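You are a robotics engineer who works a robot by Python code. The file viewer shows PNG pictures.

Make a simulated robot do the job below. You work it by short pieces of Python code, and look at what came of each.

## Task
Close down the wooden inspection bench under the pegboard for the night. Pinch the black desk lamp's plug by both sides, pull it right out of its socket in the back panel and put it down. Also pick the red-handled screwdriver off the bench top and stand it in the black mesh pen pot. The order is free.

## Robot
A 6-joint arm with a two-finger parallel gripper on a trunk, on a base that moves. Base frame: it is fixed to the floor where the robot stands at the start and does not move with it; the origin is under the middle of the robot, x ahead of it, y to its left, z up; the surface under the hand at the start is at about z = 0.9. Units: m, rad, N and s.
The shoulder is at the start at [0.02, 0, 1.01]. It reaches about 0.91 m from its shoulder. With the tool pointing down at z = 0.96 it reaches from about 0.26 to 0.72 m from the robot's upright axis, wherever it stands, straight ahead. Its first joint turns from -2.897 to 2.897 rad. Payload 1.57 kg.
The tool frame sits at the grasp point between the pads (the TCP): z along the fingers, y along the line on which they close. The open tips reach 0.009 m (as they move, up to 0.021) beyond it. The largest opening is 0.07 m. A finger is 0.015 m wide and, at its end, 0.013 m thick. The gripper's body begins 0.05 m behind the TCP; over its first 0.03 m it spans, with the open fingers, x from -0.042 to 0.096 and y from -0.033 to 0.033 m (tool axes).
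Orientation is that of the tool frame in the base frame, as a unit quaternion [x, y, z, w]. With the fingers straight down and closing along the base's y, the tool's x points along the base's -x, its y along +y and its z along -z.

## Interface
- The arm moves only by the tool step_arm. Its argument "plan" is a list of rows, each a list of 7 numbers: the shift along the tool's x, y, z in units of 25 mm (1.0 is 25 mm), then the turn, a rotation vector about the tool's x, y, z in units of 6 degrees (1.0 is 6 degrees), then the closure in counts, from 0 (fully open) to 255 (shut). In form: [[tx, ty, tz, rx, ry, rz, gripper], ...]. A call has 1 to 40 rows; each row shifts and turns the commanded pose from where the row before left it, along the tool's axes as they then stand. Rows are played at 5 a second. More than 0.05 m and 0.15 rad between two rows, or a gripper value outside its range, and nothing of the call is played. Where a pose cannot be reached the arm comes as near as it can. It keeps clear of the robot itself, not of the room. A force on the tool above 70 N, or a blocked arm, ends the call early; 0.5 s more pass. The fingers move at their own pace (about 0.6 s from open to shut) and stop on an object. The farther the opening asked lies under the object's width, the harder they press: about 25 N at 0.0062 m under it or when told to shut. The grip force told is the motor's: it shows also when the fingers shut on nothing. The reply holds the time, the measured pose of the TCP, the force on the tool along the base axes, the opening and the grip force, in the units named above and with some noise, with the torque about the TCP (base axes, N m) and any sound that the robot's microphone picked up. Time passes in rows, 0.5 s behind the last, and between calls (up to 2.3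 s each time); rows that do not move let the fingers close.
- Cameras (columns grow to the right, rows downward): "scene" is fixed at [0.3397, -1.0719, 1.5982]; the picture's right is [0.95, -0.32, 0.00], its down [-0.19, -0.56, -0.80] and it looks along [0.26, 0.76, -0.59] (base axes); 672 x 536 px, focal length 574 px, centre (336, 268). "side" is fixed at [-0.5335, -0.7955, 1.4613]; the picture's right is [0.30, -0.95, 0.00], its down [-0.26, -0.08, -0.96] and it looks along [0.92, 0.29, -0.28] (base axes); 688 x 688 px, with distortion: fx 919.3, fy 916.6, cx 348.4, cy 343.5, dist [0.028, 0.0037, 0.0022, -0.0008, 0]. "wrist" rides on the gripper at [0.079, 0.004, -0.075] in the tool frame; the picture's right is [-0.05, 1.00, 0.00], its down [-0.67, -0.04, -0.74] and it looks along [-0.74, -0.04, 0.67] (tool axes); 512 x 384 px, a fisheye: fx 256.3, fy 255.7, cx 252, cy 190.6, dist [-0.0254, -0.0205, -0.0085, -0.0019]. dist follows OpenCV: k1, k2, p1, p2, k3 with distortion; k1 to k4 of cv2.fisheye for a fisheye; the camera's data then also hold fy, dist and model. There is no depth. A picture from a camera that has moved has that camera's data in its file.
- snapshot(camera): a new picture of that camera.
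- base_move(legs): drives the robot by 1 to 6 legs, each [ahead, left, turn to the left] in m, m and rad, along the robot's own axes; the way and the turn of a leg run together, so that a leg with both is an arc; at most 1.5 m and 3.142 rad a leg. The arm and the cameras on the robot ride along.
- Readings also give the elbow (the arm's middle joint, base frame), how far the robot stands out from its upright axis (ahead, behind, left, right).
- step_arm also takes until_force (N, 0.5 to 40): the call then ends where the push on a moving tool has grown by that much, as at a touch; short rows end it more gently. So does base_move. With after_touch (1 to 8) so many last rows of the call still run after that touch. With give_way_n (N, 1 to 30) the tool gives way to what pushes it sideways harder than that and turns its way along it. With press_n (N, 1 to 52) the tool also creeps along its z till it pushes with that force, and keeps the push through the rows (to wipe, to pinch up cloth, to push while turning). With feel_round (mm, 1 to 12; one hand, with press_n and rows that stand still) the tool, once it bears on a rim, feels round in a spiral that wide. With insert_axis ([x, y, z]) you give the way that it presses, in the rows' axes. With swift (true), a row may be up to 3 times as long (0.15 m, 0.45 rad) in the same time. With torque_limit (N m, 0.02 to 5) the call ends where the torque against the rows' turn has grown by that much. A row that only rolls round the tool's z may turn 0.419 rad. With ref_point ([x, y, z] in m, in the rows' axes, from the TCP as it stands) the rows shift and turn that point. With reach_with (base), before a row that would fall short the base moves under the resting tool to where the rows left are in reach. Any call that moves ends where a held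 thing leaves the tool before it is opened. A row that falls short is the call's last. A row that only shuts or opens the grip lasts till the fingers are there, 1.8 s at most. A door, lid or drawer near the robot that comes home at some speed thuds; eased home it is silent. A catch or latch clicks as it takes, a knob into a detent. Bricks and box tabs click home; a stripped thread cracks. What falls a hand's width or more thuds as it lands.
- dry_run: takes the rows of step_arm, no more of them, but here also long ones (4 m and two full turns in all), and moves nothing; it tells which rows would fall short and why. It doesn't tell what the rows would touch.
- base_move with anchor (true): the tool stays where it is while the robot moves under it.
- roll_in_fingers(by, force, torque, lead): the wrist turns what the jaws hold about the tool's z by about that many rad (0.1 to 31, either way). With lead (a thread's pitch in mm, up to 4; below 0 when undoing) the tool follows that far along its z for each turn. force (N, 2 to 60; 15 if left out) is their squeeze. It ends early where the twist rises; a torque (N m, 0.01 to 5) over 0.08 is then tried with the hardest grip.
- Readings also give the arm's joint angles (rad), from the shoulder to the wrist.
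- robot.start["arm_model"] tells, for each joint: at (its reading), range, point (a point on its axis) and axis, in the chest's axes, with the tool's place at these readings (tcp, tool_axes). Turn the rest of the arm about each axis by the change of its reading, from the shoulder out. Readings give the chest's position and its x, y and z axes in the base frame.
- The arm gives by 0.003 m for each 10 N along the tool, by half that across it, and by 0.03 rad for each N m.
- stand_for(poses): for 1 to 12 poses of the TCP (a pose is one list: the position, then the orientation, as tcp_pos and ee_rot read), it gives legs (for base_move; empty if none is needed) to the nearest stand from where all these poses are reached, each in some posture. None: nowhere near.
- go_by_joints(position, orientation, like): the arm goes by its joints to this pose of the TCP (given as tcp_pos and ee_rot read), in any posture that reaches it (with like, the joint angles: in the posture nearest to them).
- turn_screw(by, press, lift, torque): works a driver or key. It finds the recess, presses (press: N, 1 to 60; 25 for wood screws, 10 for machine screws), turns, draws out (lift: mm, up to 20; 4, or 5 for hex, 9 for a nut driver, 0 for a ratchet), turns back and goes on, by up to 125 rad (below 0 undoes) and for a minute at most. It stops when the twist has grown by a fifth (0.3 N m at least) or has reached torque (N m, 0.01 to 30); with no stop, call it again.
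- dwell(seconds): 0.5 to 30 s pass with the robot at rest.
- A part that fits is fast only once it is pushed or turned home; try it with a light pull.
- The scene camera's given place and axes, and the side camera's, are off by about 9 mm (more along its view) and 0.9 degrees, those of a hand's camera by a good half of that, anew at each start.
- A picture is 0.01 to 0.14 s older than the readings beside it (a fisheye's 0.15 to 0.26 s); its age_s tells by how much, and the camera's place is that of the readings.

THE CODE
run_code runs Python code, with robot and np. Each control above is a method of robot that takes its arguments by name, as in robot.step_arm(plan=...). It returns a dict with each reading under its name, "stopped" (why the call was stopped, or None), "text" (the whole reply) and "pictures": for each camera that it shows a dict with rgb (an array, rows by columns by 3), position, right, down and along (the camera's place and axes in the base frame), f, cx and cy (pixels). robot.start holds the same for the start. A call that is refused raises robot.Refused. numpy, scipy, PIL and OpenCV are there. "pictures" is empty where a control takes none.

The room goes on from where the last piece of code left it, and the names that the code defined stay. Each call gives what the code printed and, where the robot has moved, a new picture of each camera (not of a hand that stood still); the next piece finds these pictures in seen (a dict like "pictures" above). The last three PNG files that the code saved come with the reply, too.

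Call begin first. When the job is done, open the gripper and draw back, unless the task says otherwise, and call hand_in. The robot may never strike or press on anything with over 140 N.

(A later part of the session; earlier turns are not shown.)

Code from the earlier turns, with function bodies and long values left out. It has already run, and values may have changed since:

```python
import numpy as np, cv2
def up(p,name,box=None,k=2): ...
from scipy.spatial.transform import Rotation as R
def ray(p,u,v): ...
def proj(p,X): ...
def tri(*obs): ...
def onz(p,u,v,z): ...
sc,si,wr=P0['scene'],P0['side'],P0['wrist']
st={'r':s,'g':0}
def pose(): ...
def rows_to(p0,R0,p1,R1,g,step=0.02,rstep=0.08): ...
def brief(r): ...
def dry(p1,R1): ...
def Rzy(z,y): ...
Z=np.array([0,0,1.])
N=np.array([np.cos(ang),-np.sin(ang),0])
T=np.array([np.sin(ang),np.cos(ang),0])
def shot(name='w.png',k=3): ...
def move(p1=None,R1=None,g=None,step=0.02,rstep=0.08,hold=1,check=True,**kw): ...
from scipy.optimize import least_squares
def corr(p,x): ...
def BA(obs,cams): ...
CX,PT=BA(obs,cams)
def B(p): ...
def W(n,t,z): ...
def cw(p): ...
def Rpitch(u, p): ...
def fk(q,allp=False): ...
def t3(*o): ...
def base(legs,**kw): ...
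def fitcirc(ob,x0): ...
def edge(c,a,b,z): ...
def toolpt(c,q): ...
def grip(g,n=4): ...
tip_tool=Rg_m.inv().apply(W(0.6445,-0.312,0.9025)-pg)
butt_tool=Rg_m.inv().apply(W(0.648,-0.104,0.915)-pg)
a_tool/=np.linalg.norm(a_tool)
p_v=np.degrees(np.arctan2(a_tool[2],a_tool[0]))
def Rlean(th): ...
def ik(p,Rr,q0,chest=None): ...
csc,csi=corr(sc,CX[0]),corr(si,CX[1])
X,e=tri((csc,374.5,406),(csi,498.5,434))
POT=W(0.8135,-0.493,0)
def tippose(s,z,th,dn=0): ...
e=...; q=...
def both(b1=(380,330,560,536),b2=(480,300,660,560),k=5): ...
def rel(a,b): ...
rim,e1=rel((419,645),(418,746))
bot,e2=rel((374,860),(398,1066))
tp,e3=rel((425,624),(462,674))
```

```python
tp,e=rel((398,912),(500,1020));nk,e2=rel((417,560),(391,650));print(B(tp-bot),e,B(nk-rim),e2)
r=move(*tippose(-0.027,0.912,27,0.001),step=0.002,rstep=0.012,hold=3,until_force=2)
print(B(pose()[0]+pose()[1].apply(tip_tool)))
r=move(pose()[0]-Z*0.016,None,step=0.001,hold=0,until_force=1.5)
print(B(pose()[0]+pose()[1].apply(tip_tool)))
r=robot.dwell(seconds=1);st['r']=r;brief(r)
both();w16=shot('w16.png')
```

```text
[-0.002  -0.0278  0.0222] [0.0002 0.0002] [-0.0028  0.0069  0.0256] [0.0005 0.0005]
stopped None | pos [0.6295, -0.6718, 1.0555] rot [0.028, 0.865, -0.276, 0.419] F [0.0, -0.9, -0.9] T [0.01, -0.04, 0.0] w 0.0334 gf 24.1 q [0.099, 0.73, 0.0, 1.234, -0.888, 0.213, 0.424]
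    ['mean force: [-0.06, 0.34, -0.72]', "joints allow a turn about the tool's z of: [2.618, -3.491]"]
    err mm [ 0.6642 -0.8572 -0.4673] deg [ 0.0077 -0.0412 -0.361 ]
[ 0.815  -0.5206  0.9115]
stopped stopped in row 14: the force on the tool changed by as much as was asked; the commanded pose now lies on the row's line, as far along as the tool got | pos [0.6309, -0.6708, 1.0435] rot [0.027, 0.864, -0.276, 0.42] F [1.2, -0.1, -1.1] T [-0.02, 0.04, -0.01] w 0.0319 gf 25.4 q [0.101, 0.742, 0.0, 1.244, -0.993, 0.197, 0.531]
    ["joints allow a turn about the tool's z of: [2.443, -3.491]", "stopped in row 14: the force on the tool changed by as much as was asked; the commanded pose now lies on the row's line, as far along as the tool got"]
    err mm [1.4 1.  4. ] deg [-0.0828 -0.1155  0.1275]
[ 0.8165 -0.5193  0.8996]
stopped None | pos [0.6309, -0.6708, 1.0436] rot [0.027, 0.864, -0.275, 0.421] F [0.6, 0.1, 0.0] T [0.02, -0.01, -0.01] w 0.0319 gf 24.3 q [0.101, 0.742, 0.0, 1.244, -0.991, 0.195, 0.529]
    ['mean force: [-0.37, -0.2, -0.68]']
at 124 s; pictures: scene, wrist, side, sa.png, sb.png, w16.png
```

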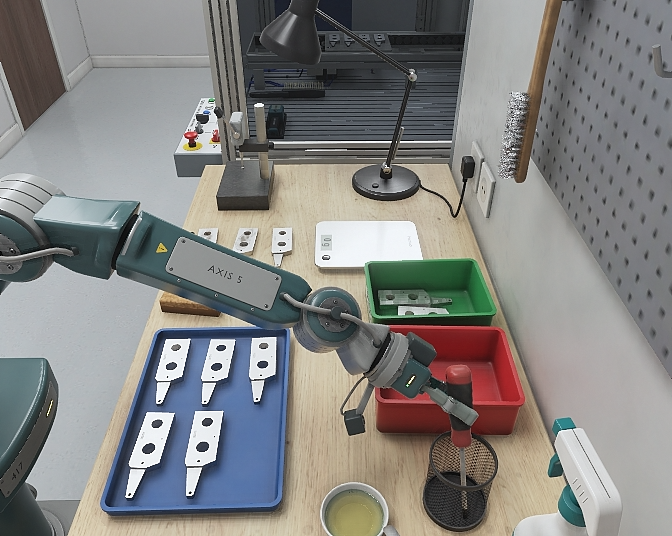

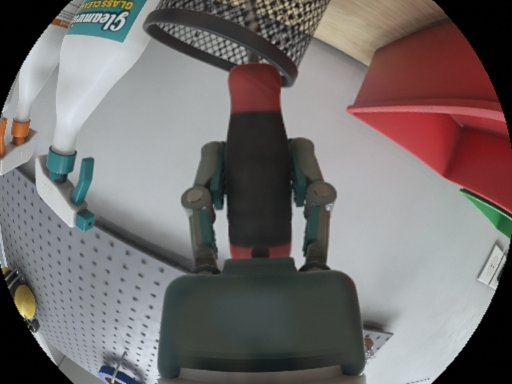

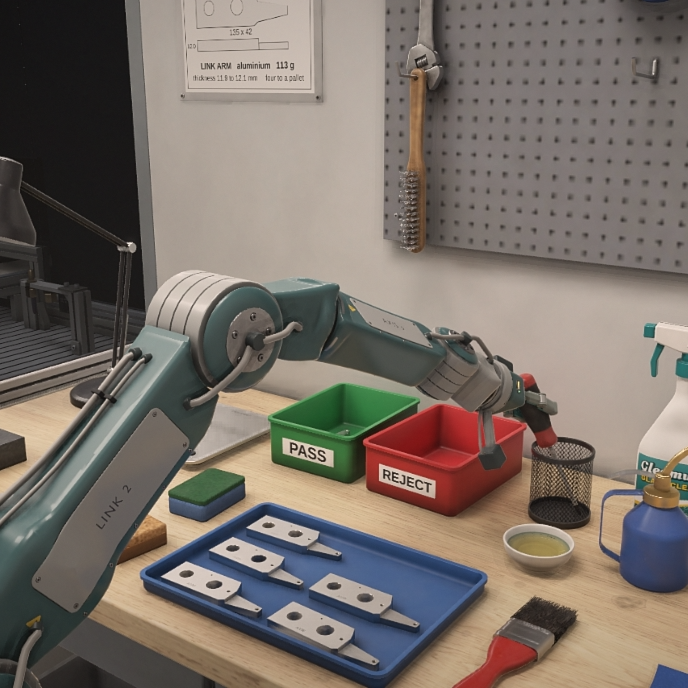

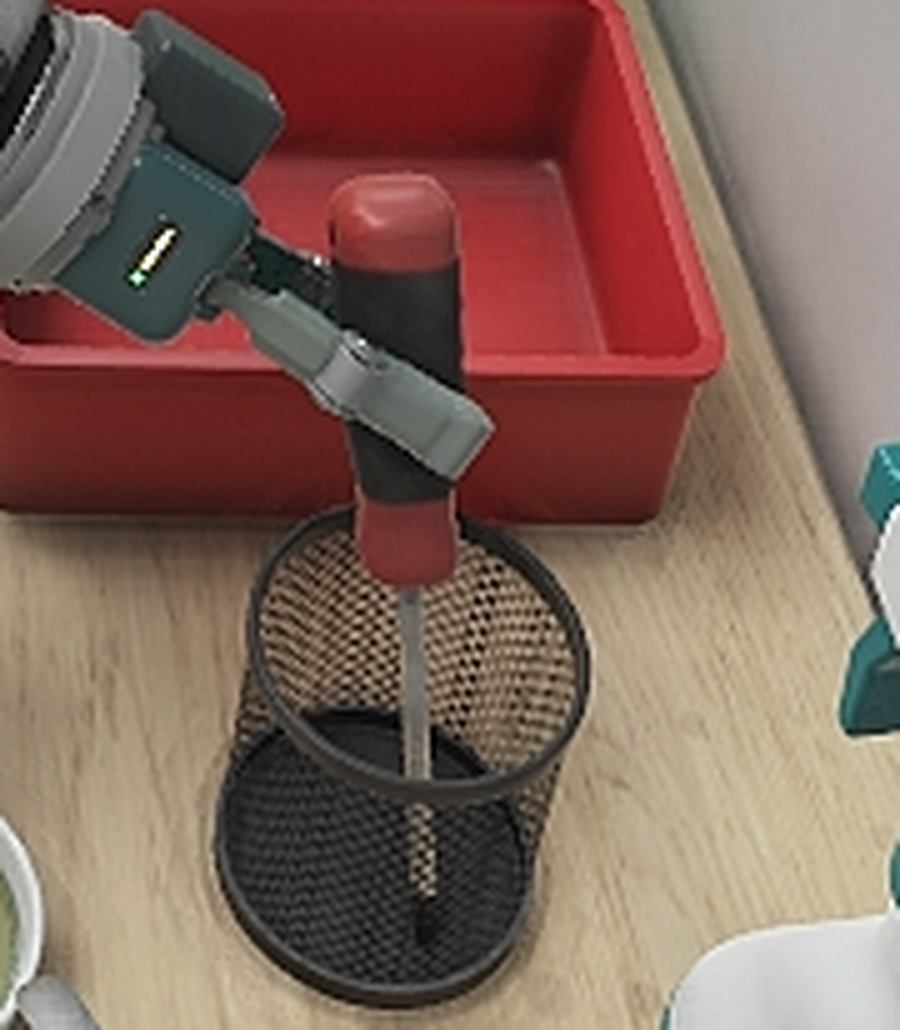

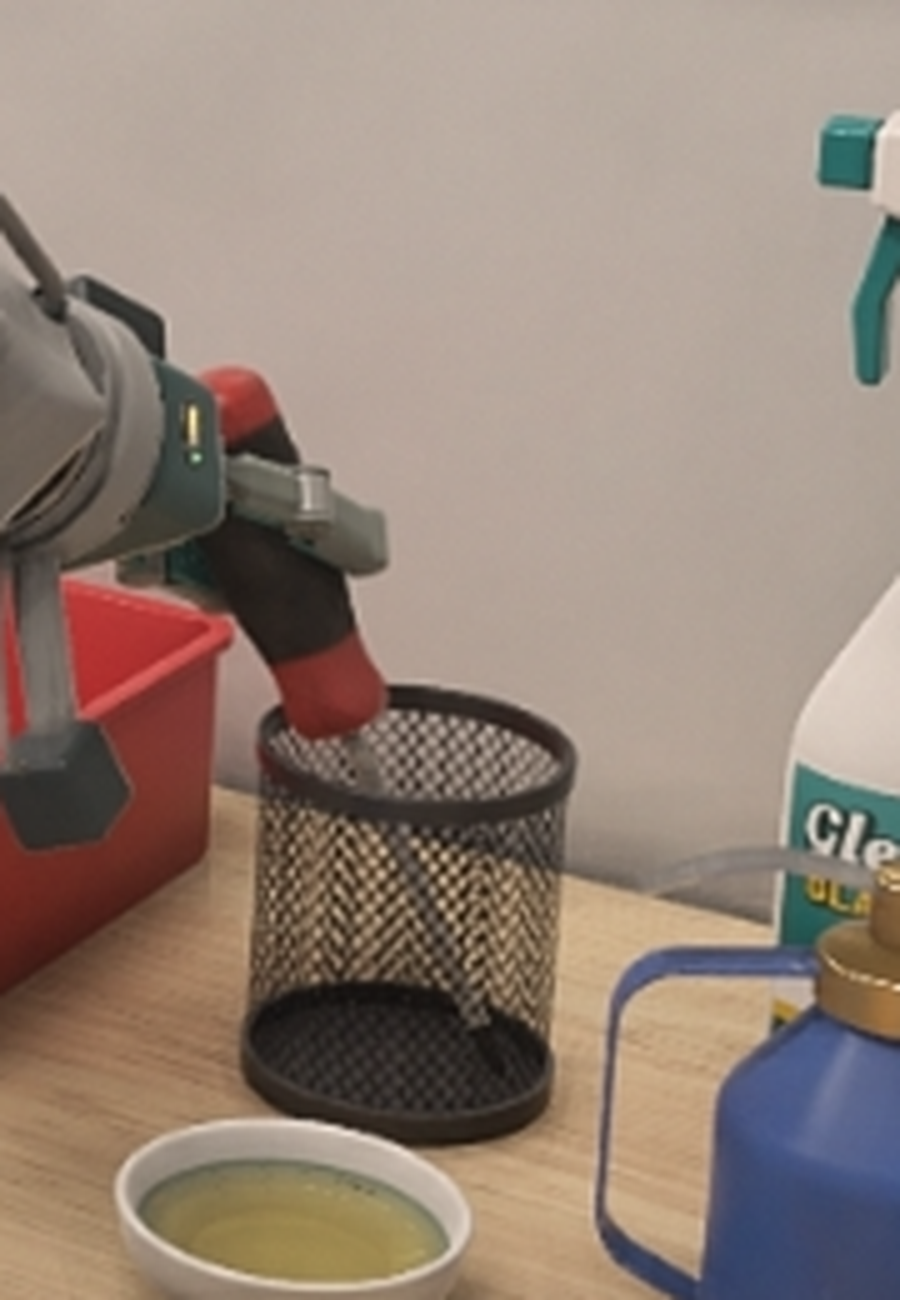

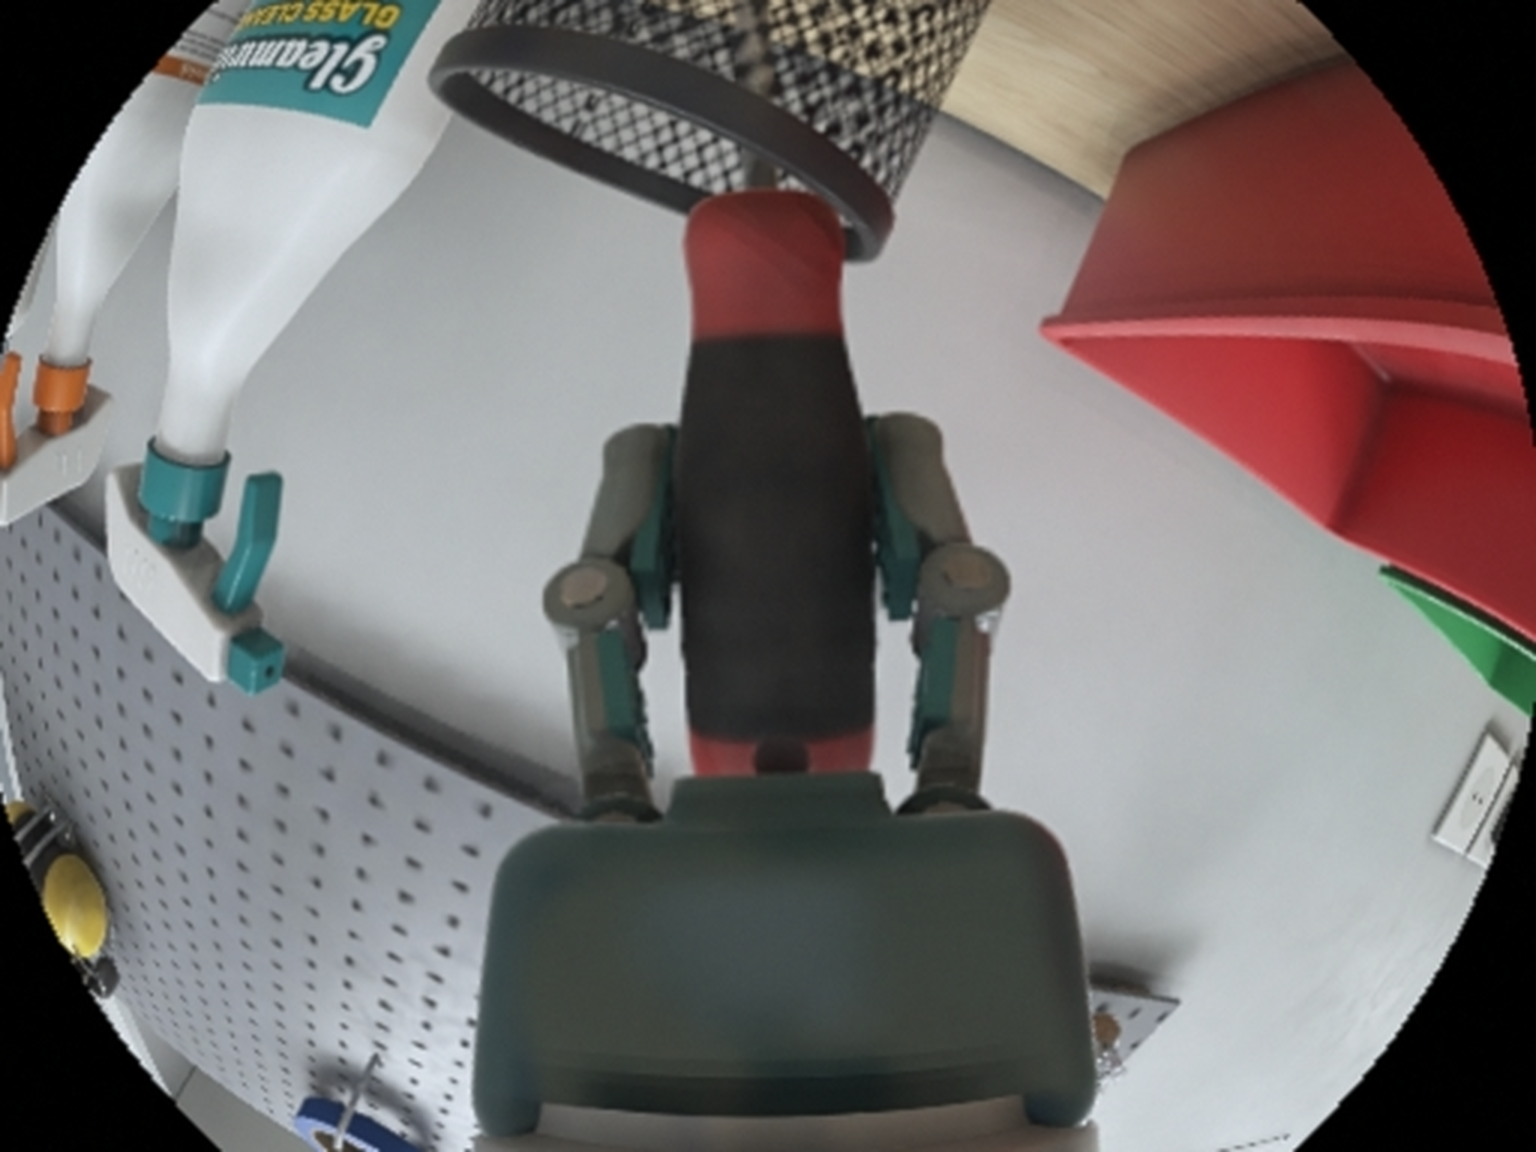

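```python
tp,e=rel((428,942),(507,1074));nk,e2=rel((408,578),(345,725));rb,e3=rel((405,490),(316,650));bt,e4=rel((393,195),(228,372))
print('tip',B(tp-bot),e,'neck',B(nk-rim),e2,'rb',B(rb-rim),e3,'butt',B(bt-rim),e4,np.linalg.norm(bt-tp),np.linalg.norm(nk-tp))
d=B(bt-tp);print(np.degrees(np.arctan2(d[1],d[2])),np.degrees(np.arctan2(d[0],d[2])))
print(B(rim-bot))
for pts in [[(258,630),(582,660),(390,510),(450,787)]]:
    for u,v in pts: print(B(onz(csc,380+u/5,330+v/5,rim[2])-rim))
up(w16,'z.png',(130,0,330,130),7)
```

```text
tip [ 0.0089 -0.0256  0.0022] [0.0012 0.0012] neck [0.0012 0.0202 0.0002] [0.0004 0.0004] rb [-0.0002  0.0297  0.0206] [0.0006 0.0006] butt [-0.008   0.0556  0.0963] [0.0017 0.0017] 0.20469657785079823 0.10214167871304991
23.35123511742782 -5.404533961231365
[-0.0009 -0.0004  0.0931]
[-0.0384  0.0056  0.    ]
[ 0.0386 -0.0044  0.    ]
[0.0007 0.0402 0.    ]
[-0.0005 -0.0376  0.    ]
at 124 s; pictures: z.png
```

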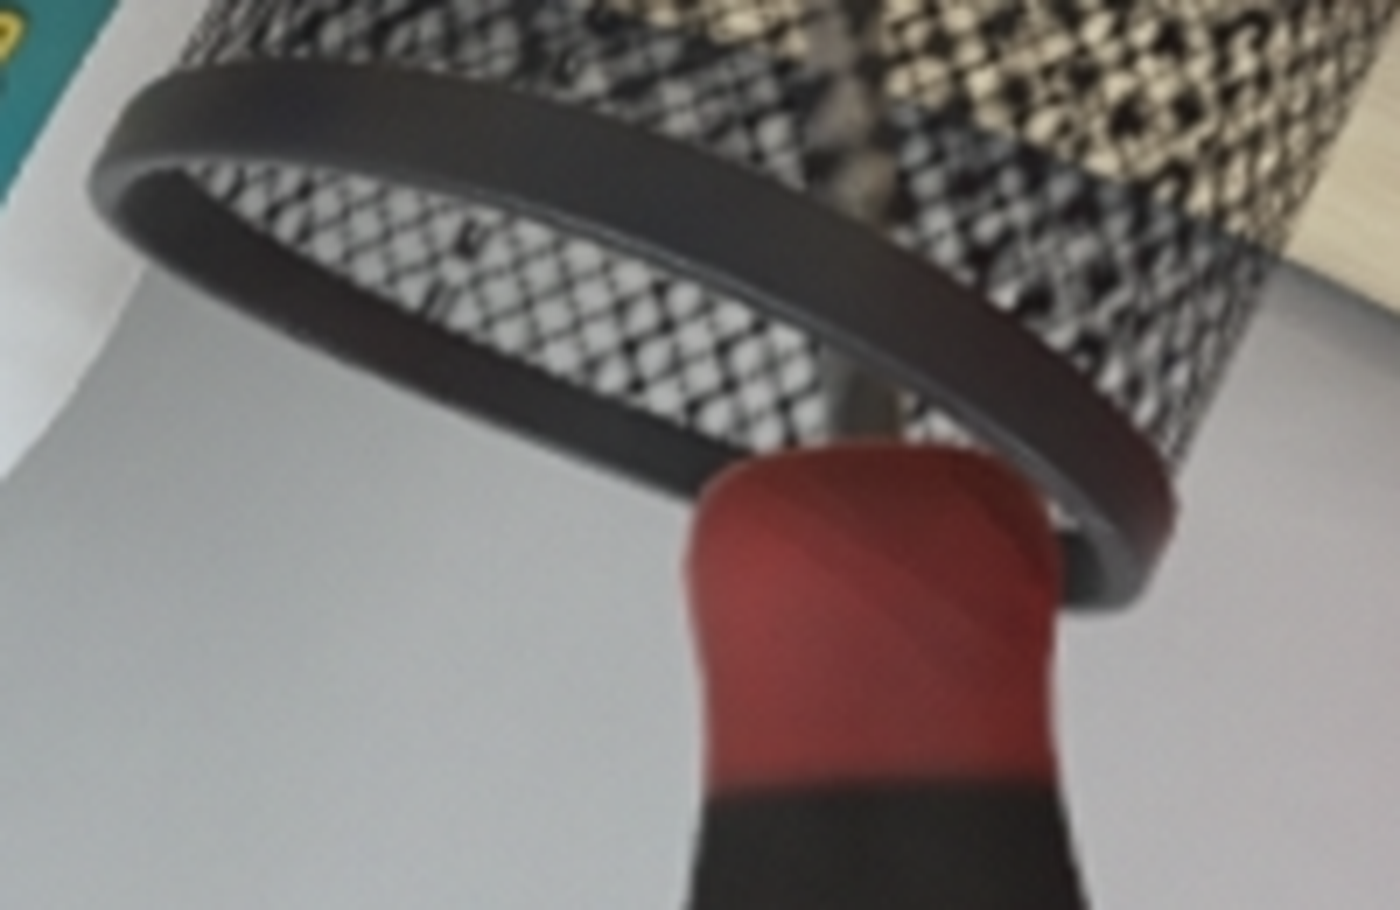

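```python
p,Rr=pose()
piv=POT+T*0.022+Z*0.992
dR=R.from_rotvec(-N*np.radians(2.0))
r=move(piv+dR.apply(p-piv)+T*0.001-Z*0.0015,dR*Rr,step=0.001,rstep=0.006,hold=3)
r=robot.step_arm(plan=[[0,0,0,0,0,0,g] for g in (150,140,132,125,120,115,115,115)]);st['r']=r;st['g']=115;brief(r)
both();w17=shot('w17.png')
```

```text
stopped None | pos [0.631, -0.6701, 1.0419] rot [0.018, 0.862, -0.291, 0.415] F [-0.8, 0.1, -0.7] T [0.04, 0.0, -0.03] w 0.0319 gf 24.2 q [0.093, 0.744, 0.0, 1.253, -1.141, 0.209, 0.649]
    ['mean force: [-0.18, -0.24, -0.52]', "joints allow a turn about the tool's z of: [2.443, -3.665]"]
    err mm [-0.7559 -1.9498  0.7591] deg [-0.1597  0.2146 -0.0788]
stopped None | pos [0.6311, -0.6699, 1.0422] rot [0.017, 0.861, -0.293, 0.417] F [-0.4, -0.3, 1.1] T [0.0, -0.03, -0.01] w 0.0386 gf 0.0 q [0.093, 0.744, 0.0, 1.257, -1.169, 0.208, 0.677]
    ['mean force: [-0.1, 0.04, -0.28]', "joints allow a turn about the tool's z of: [2.443, -3.665]"]
at 129 s; pictures: scene, wrist, side, sa.png, sb.png, w17.png
```

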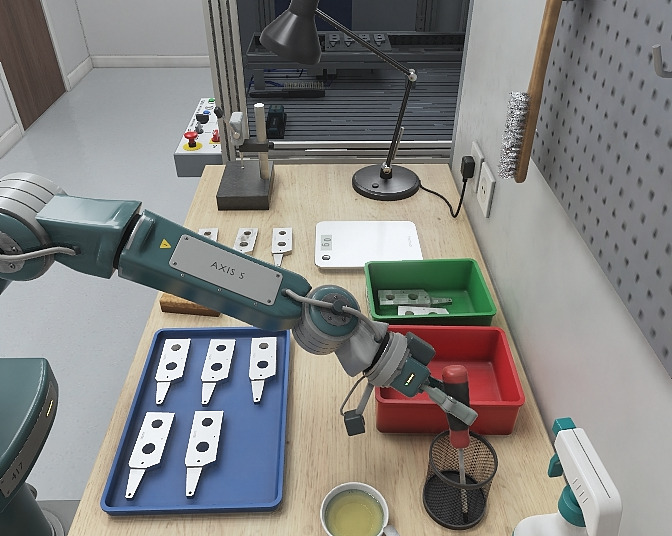

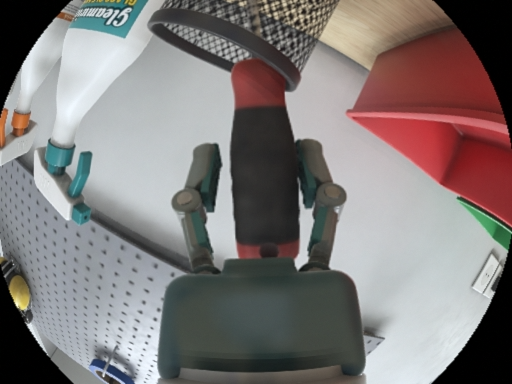

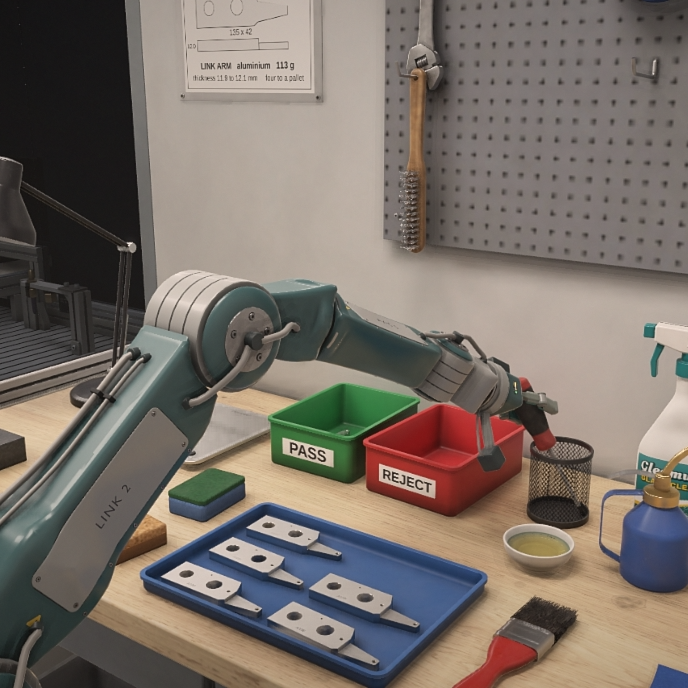

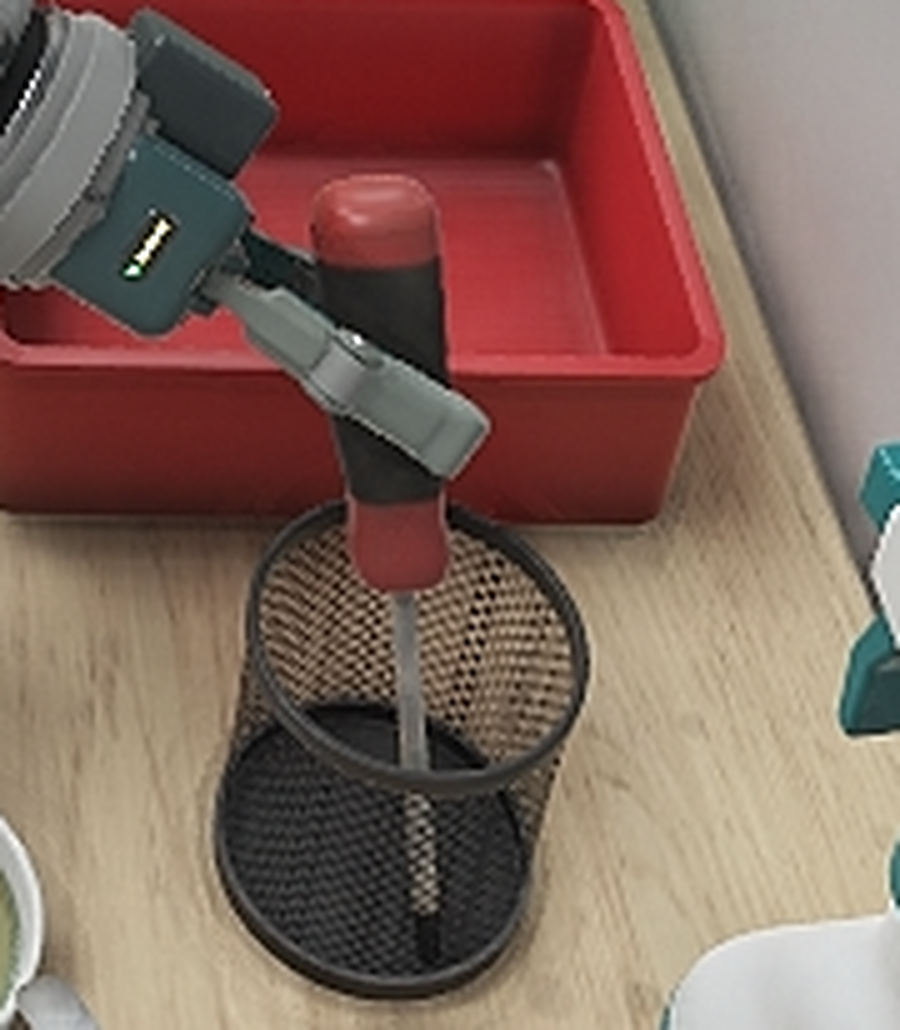

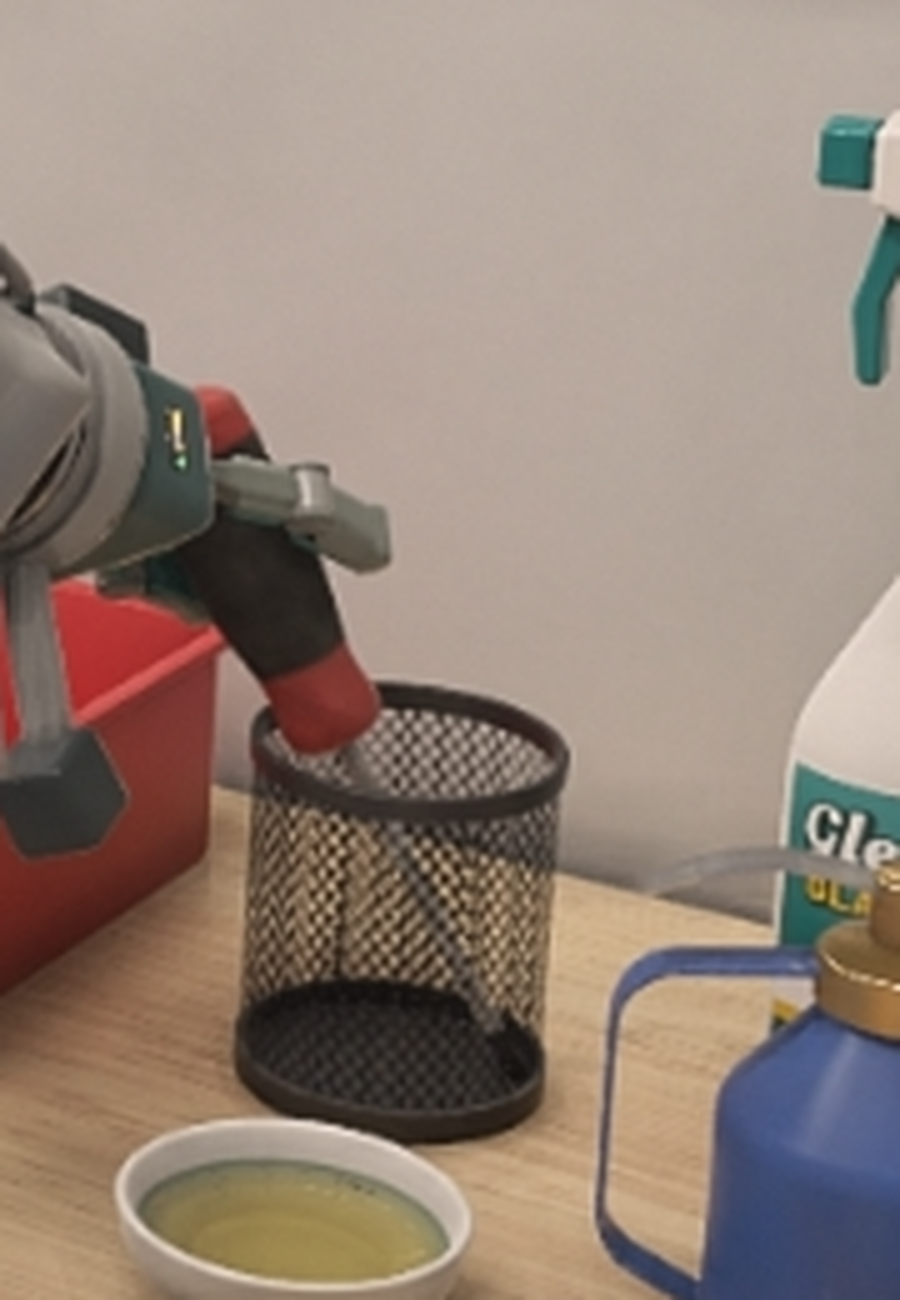

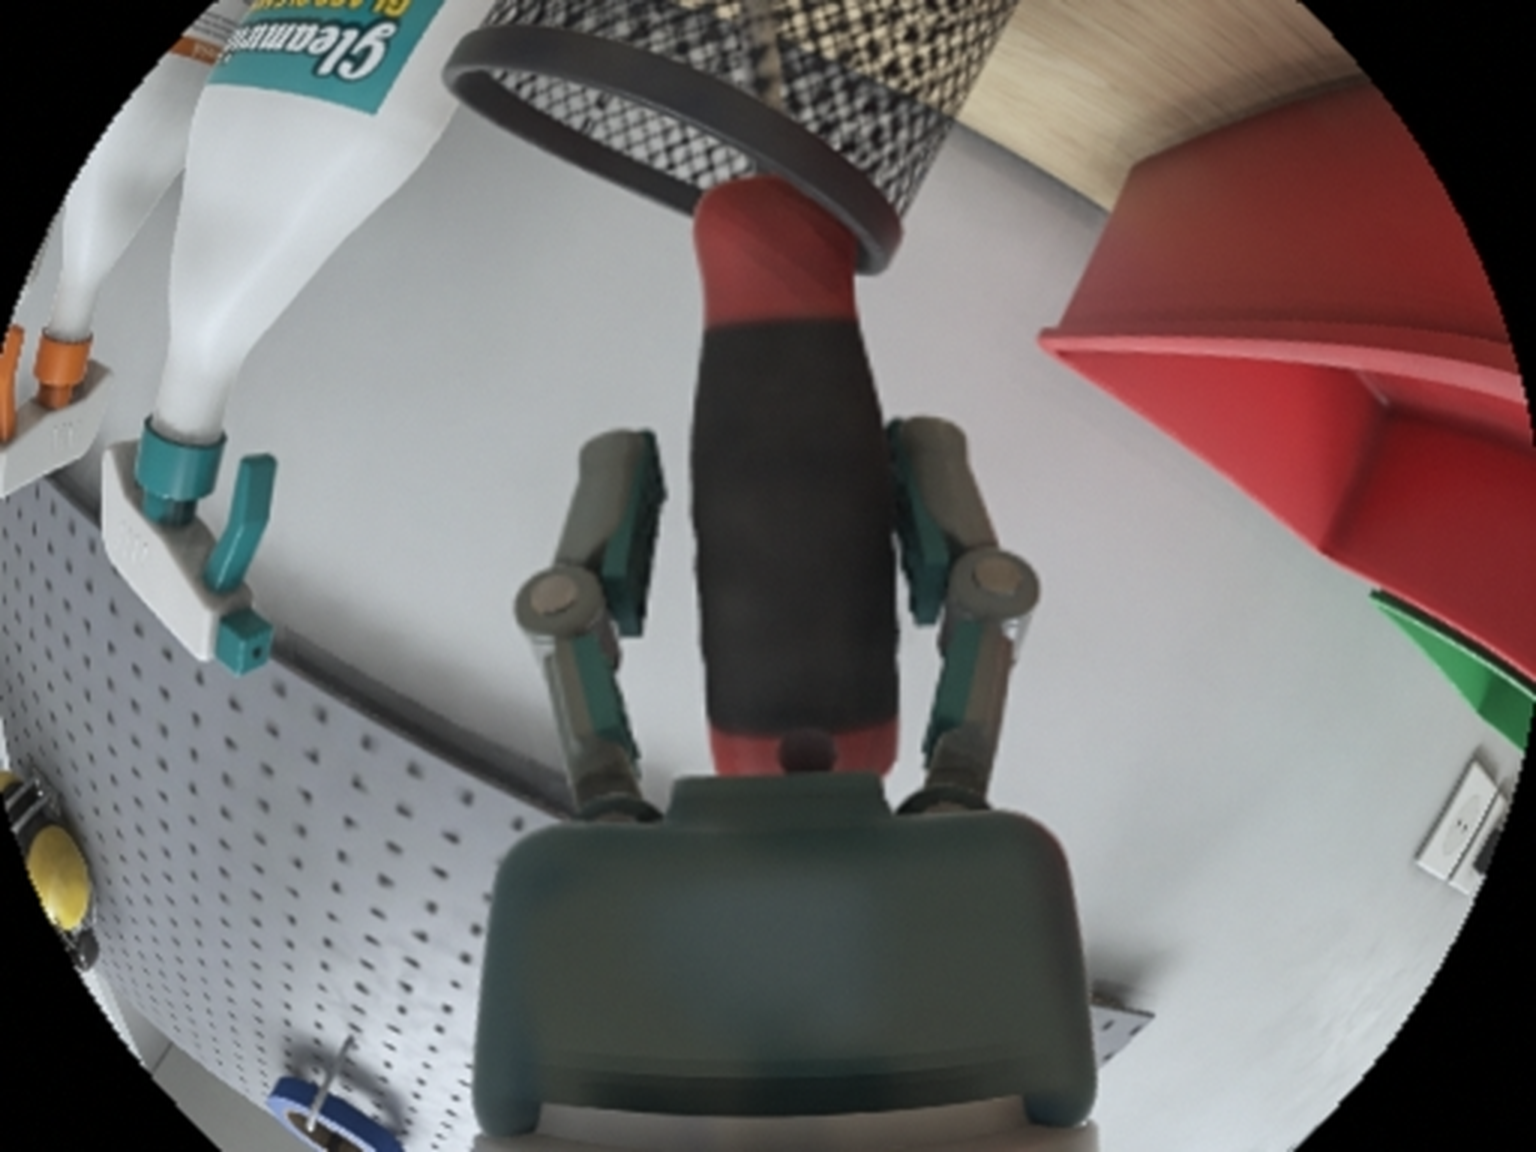

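```python
r=robot.step_arm(plan=[[0,0,0,0,0,0,g] for g in (103,103,91,91,79,79,67,67,67,67)]);st['r']=r;st['g']=67;brief(r)
robot.dwell(seconds=2)
both();w18=shot('w18.png')
```

```text
stopped None | pos [0.6305, -0.6686, 1.0433] rot [0.017, 0.861, -0.292, 0.416] F [-0.6, -0.8, -0.5] T [-0.01, -0.01, 0.01] w 0.0517 gf 0.1 q [0.091, 0.744, 0.0, 1.255, -1.15, 0.211, 0.658]
    ['mean force: [0.18, -0.13, -0.1]', "joints allow a turn about the tool's z of: [2.443, -3.665]"]
at 133 s; pictures: scene, wrist, side, sa.png, sb.png, w18.png
```

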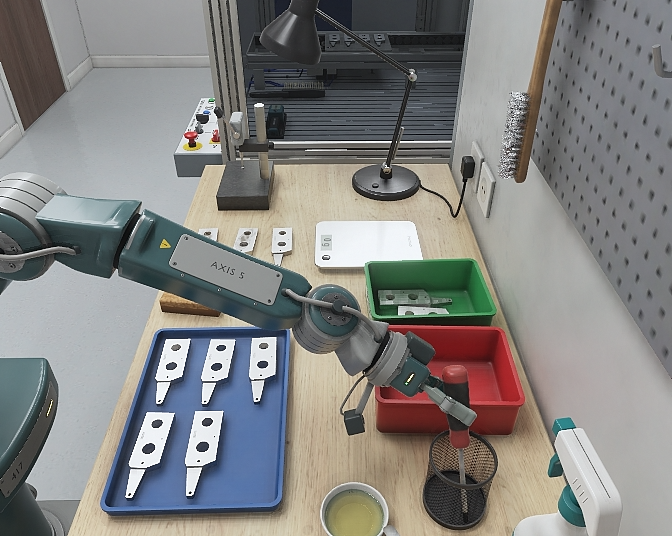

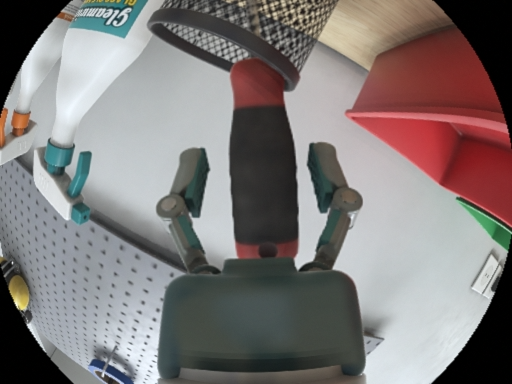

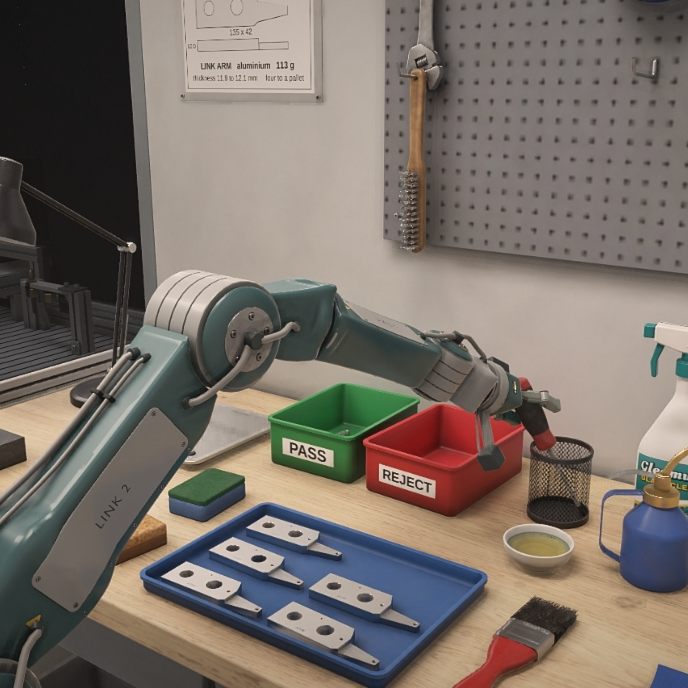

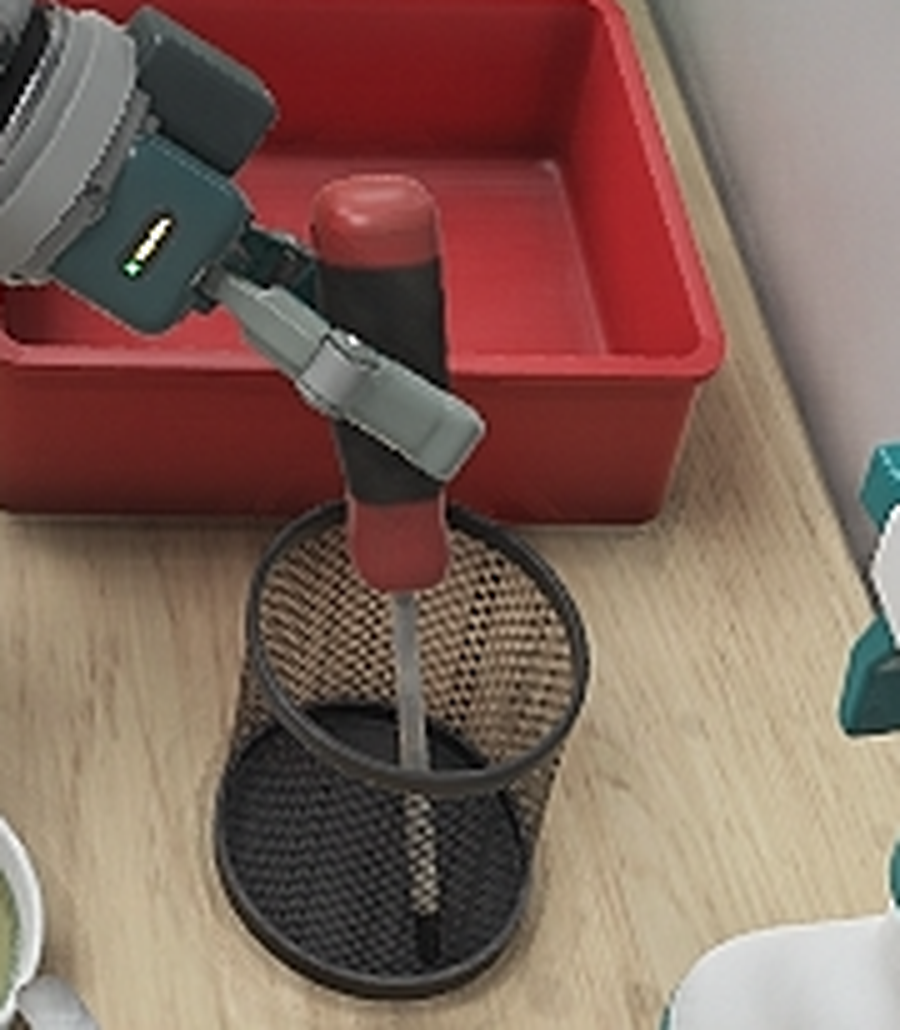

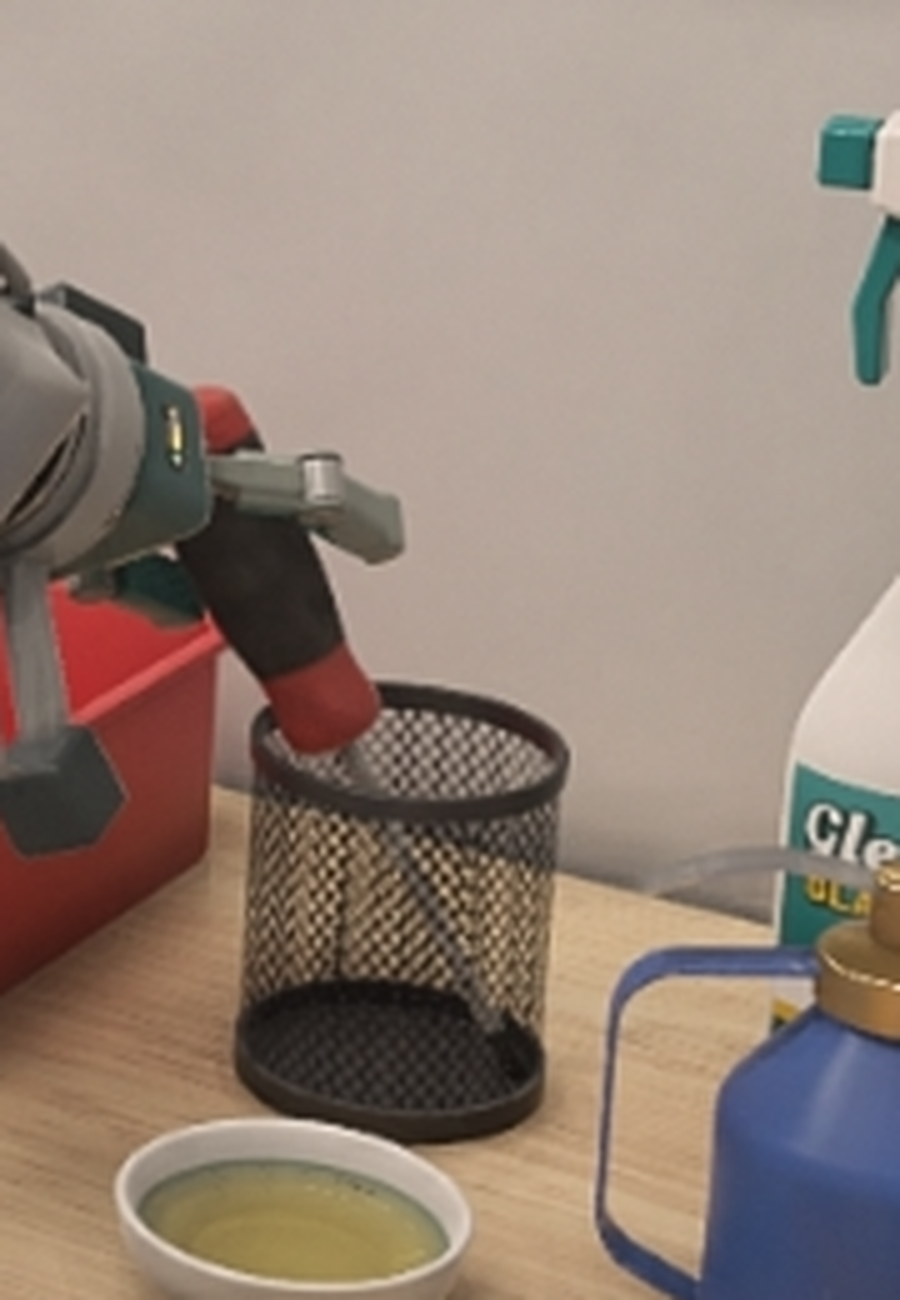

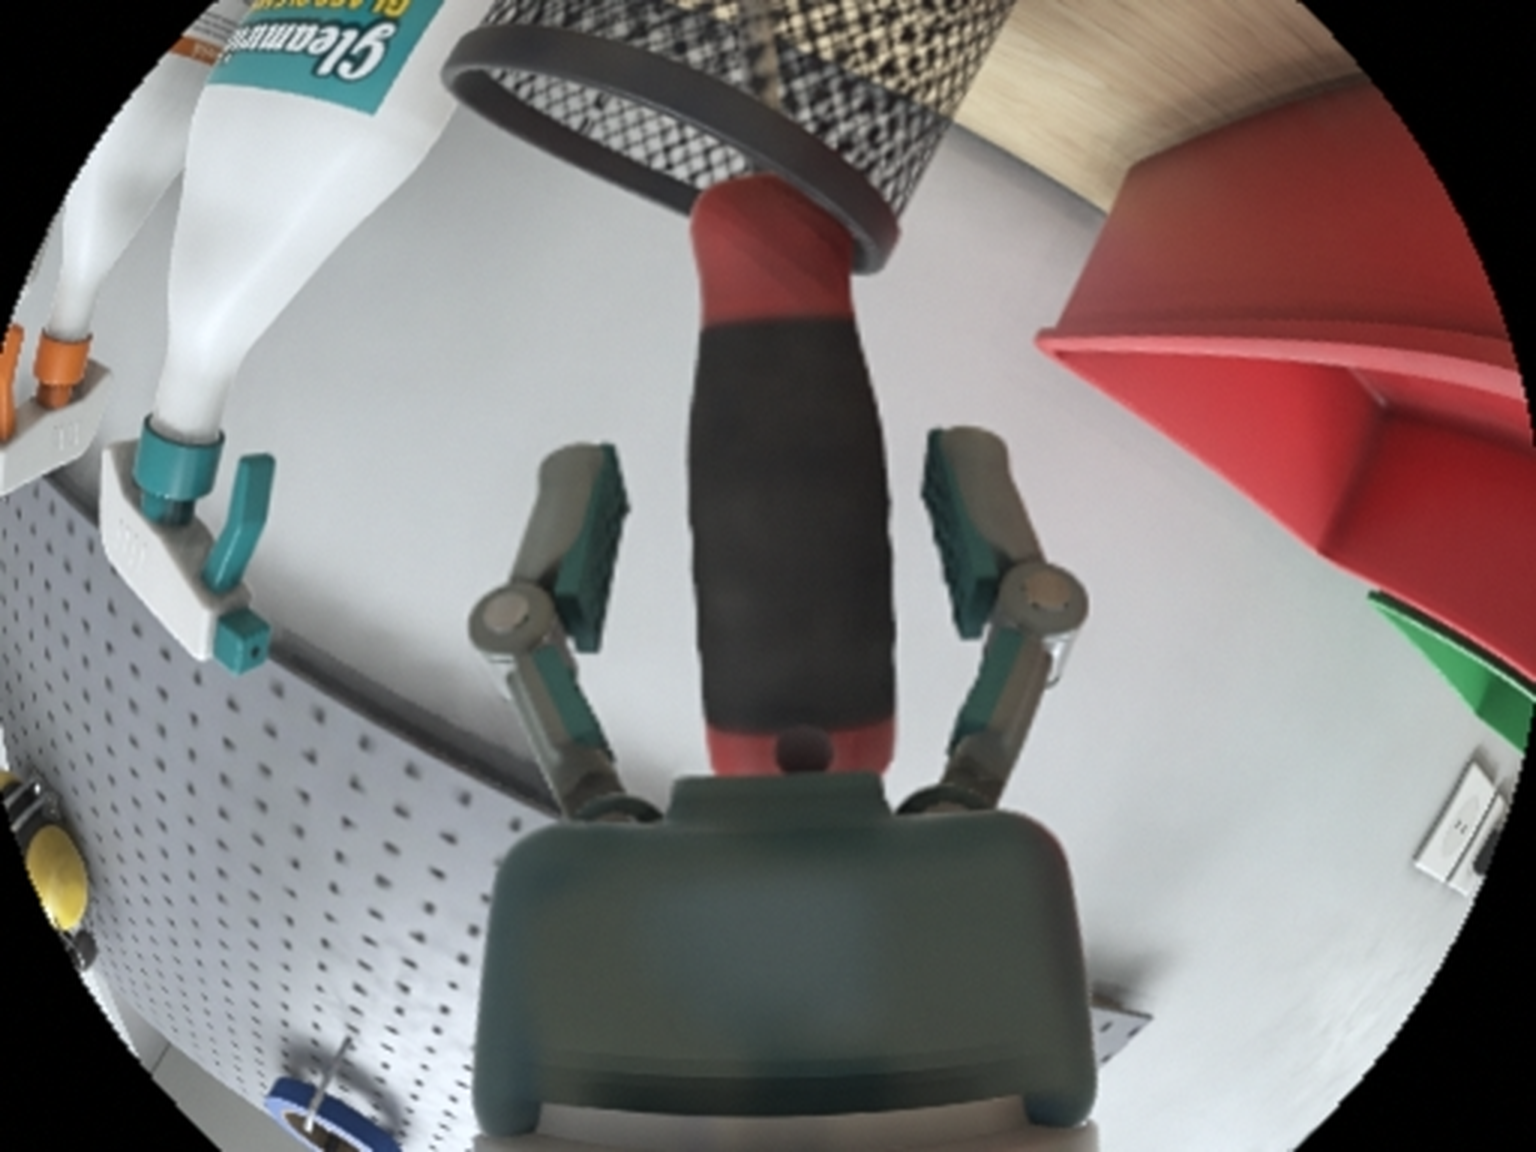

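```python
grip(15,3)
p,Rr=pose()
r=move(p+Rr.apply([0,0.002,-0.07]),None,step=0.006,hold=1,until_force=4)
r=move(W(0.66,-0.40,1.16),Rpitch(N,55),step=0.015,rstep=0.05,g=0)
both();w19=shot('w19.png')
```

```text
stopped None | pos [0.6305, -0.6705, 1.0419] rot [0.017, 0.861, -0.293, 0.415] F [-0.4, 0.1, 0.0] T [0.01, 0.02, 0.05] w 0.0658 gf 0.0 q [0.093, 0.745, 0.0, 1.253, -1.147, 0.211, 0.653]
    ['mean force: [0.13, -0.11, -0.08]', "joints allow a turn about the tool's z of: [2.443, -3.665]"]
stopped None | pos [0.5817, -0.6316, 1.0756] rot [0.017, 0.861, -0.292, 0.416] F [-0.2, 0.2, -0.4] T [-0.01, 0.04, -0.01] w 0.0658 gf 0.1 q [0.065, 0.545, 0.0, 1.504, -1.388, 0.22, 0.911]
    ["joints allow a turn about the tool's z of: [2.094, -3.84]"]
    err mm [-0.0027  0.9273  0.823 ] deg [ 0.0967 -0.1006  0.0811]
stopped None | pos [0.5047, -0.5819, 1.1563] rot [0.147, 0.943, -0.046, 0.294] F [0.4, -1.0, 0.3] T [0.0, 0.0, 0.03] w 0.0696 gf 0.1 q [0.127, 0.353, 0.0, 1.381, 0.112, 0.808, -0.19]
    ["joints allow a turn about the tool's z of: [3.142, -2.793]"]
    err mm [-0.4097  1.5931 -3.7   ] deg [0.0943 0.3533 0.1737]
at 141 s; pictures: scene, wrist, side, sa.png, sb.png, w19.png
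```

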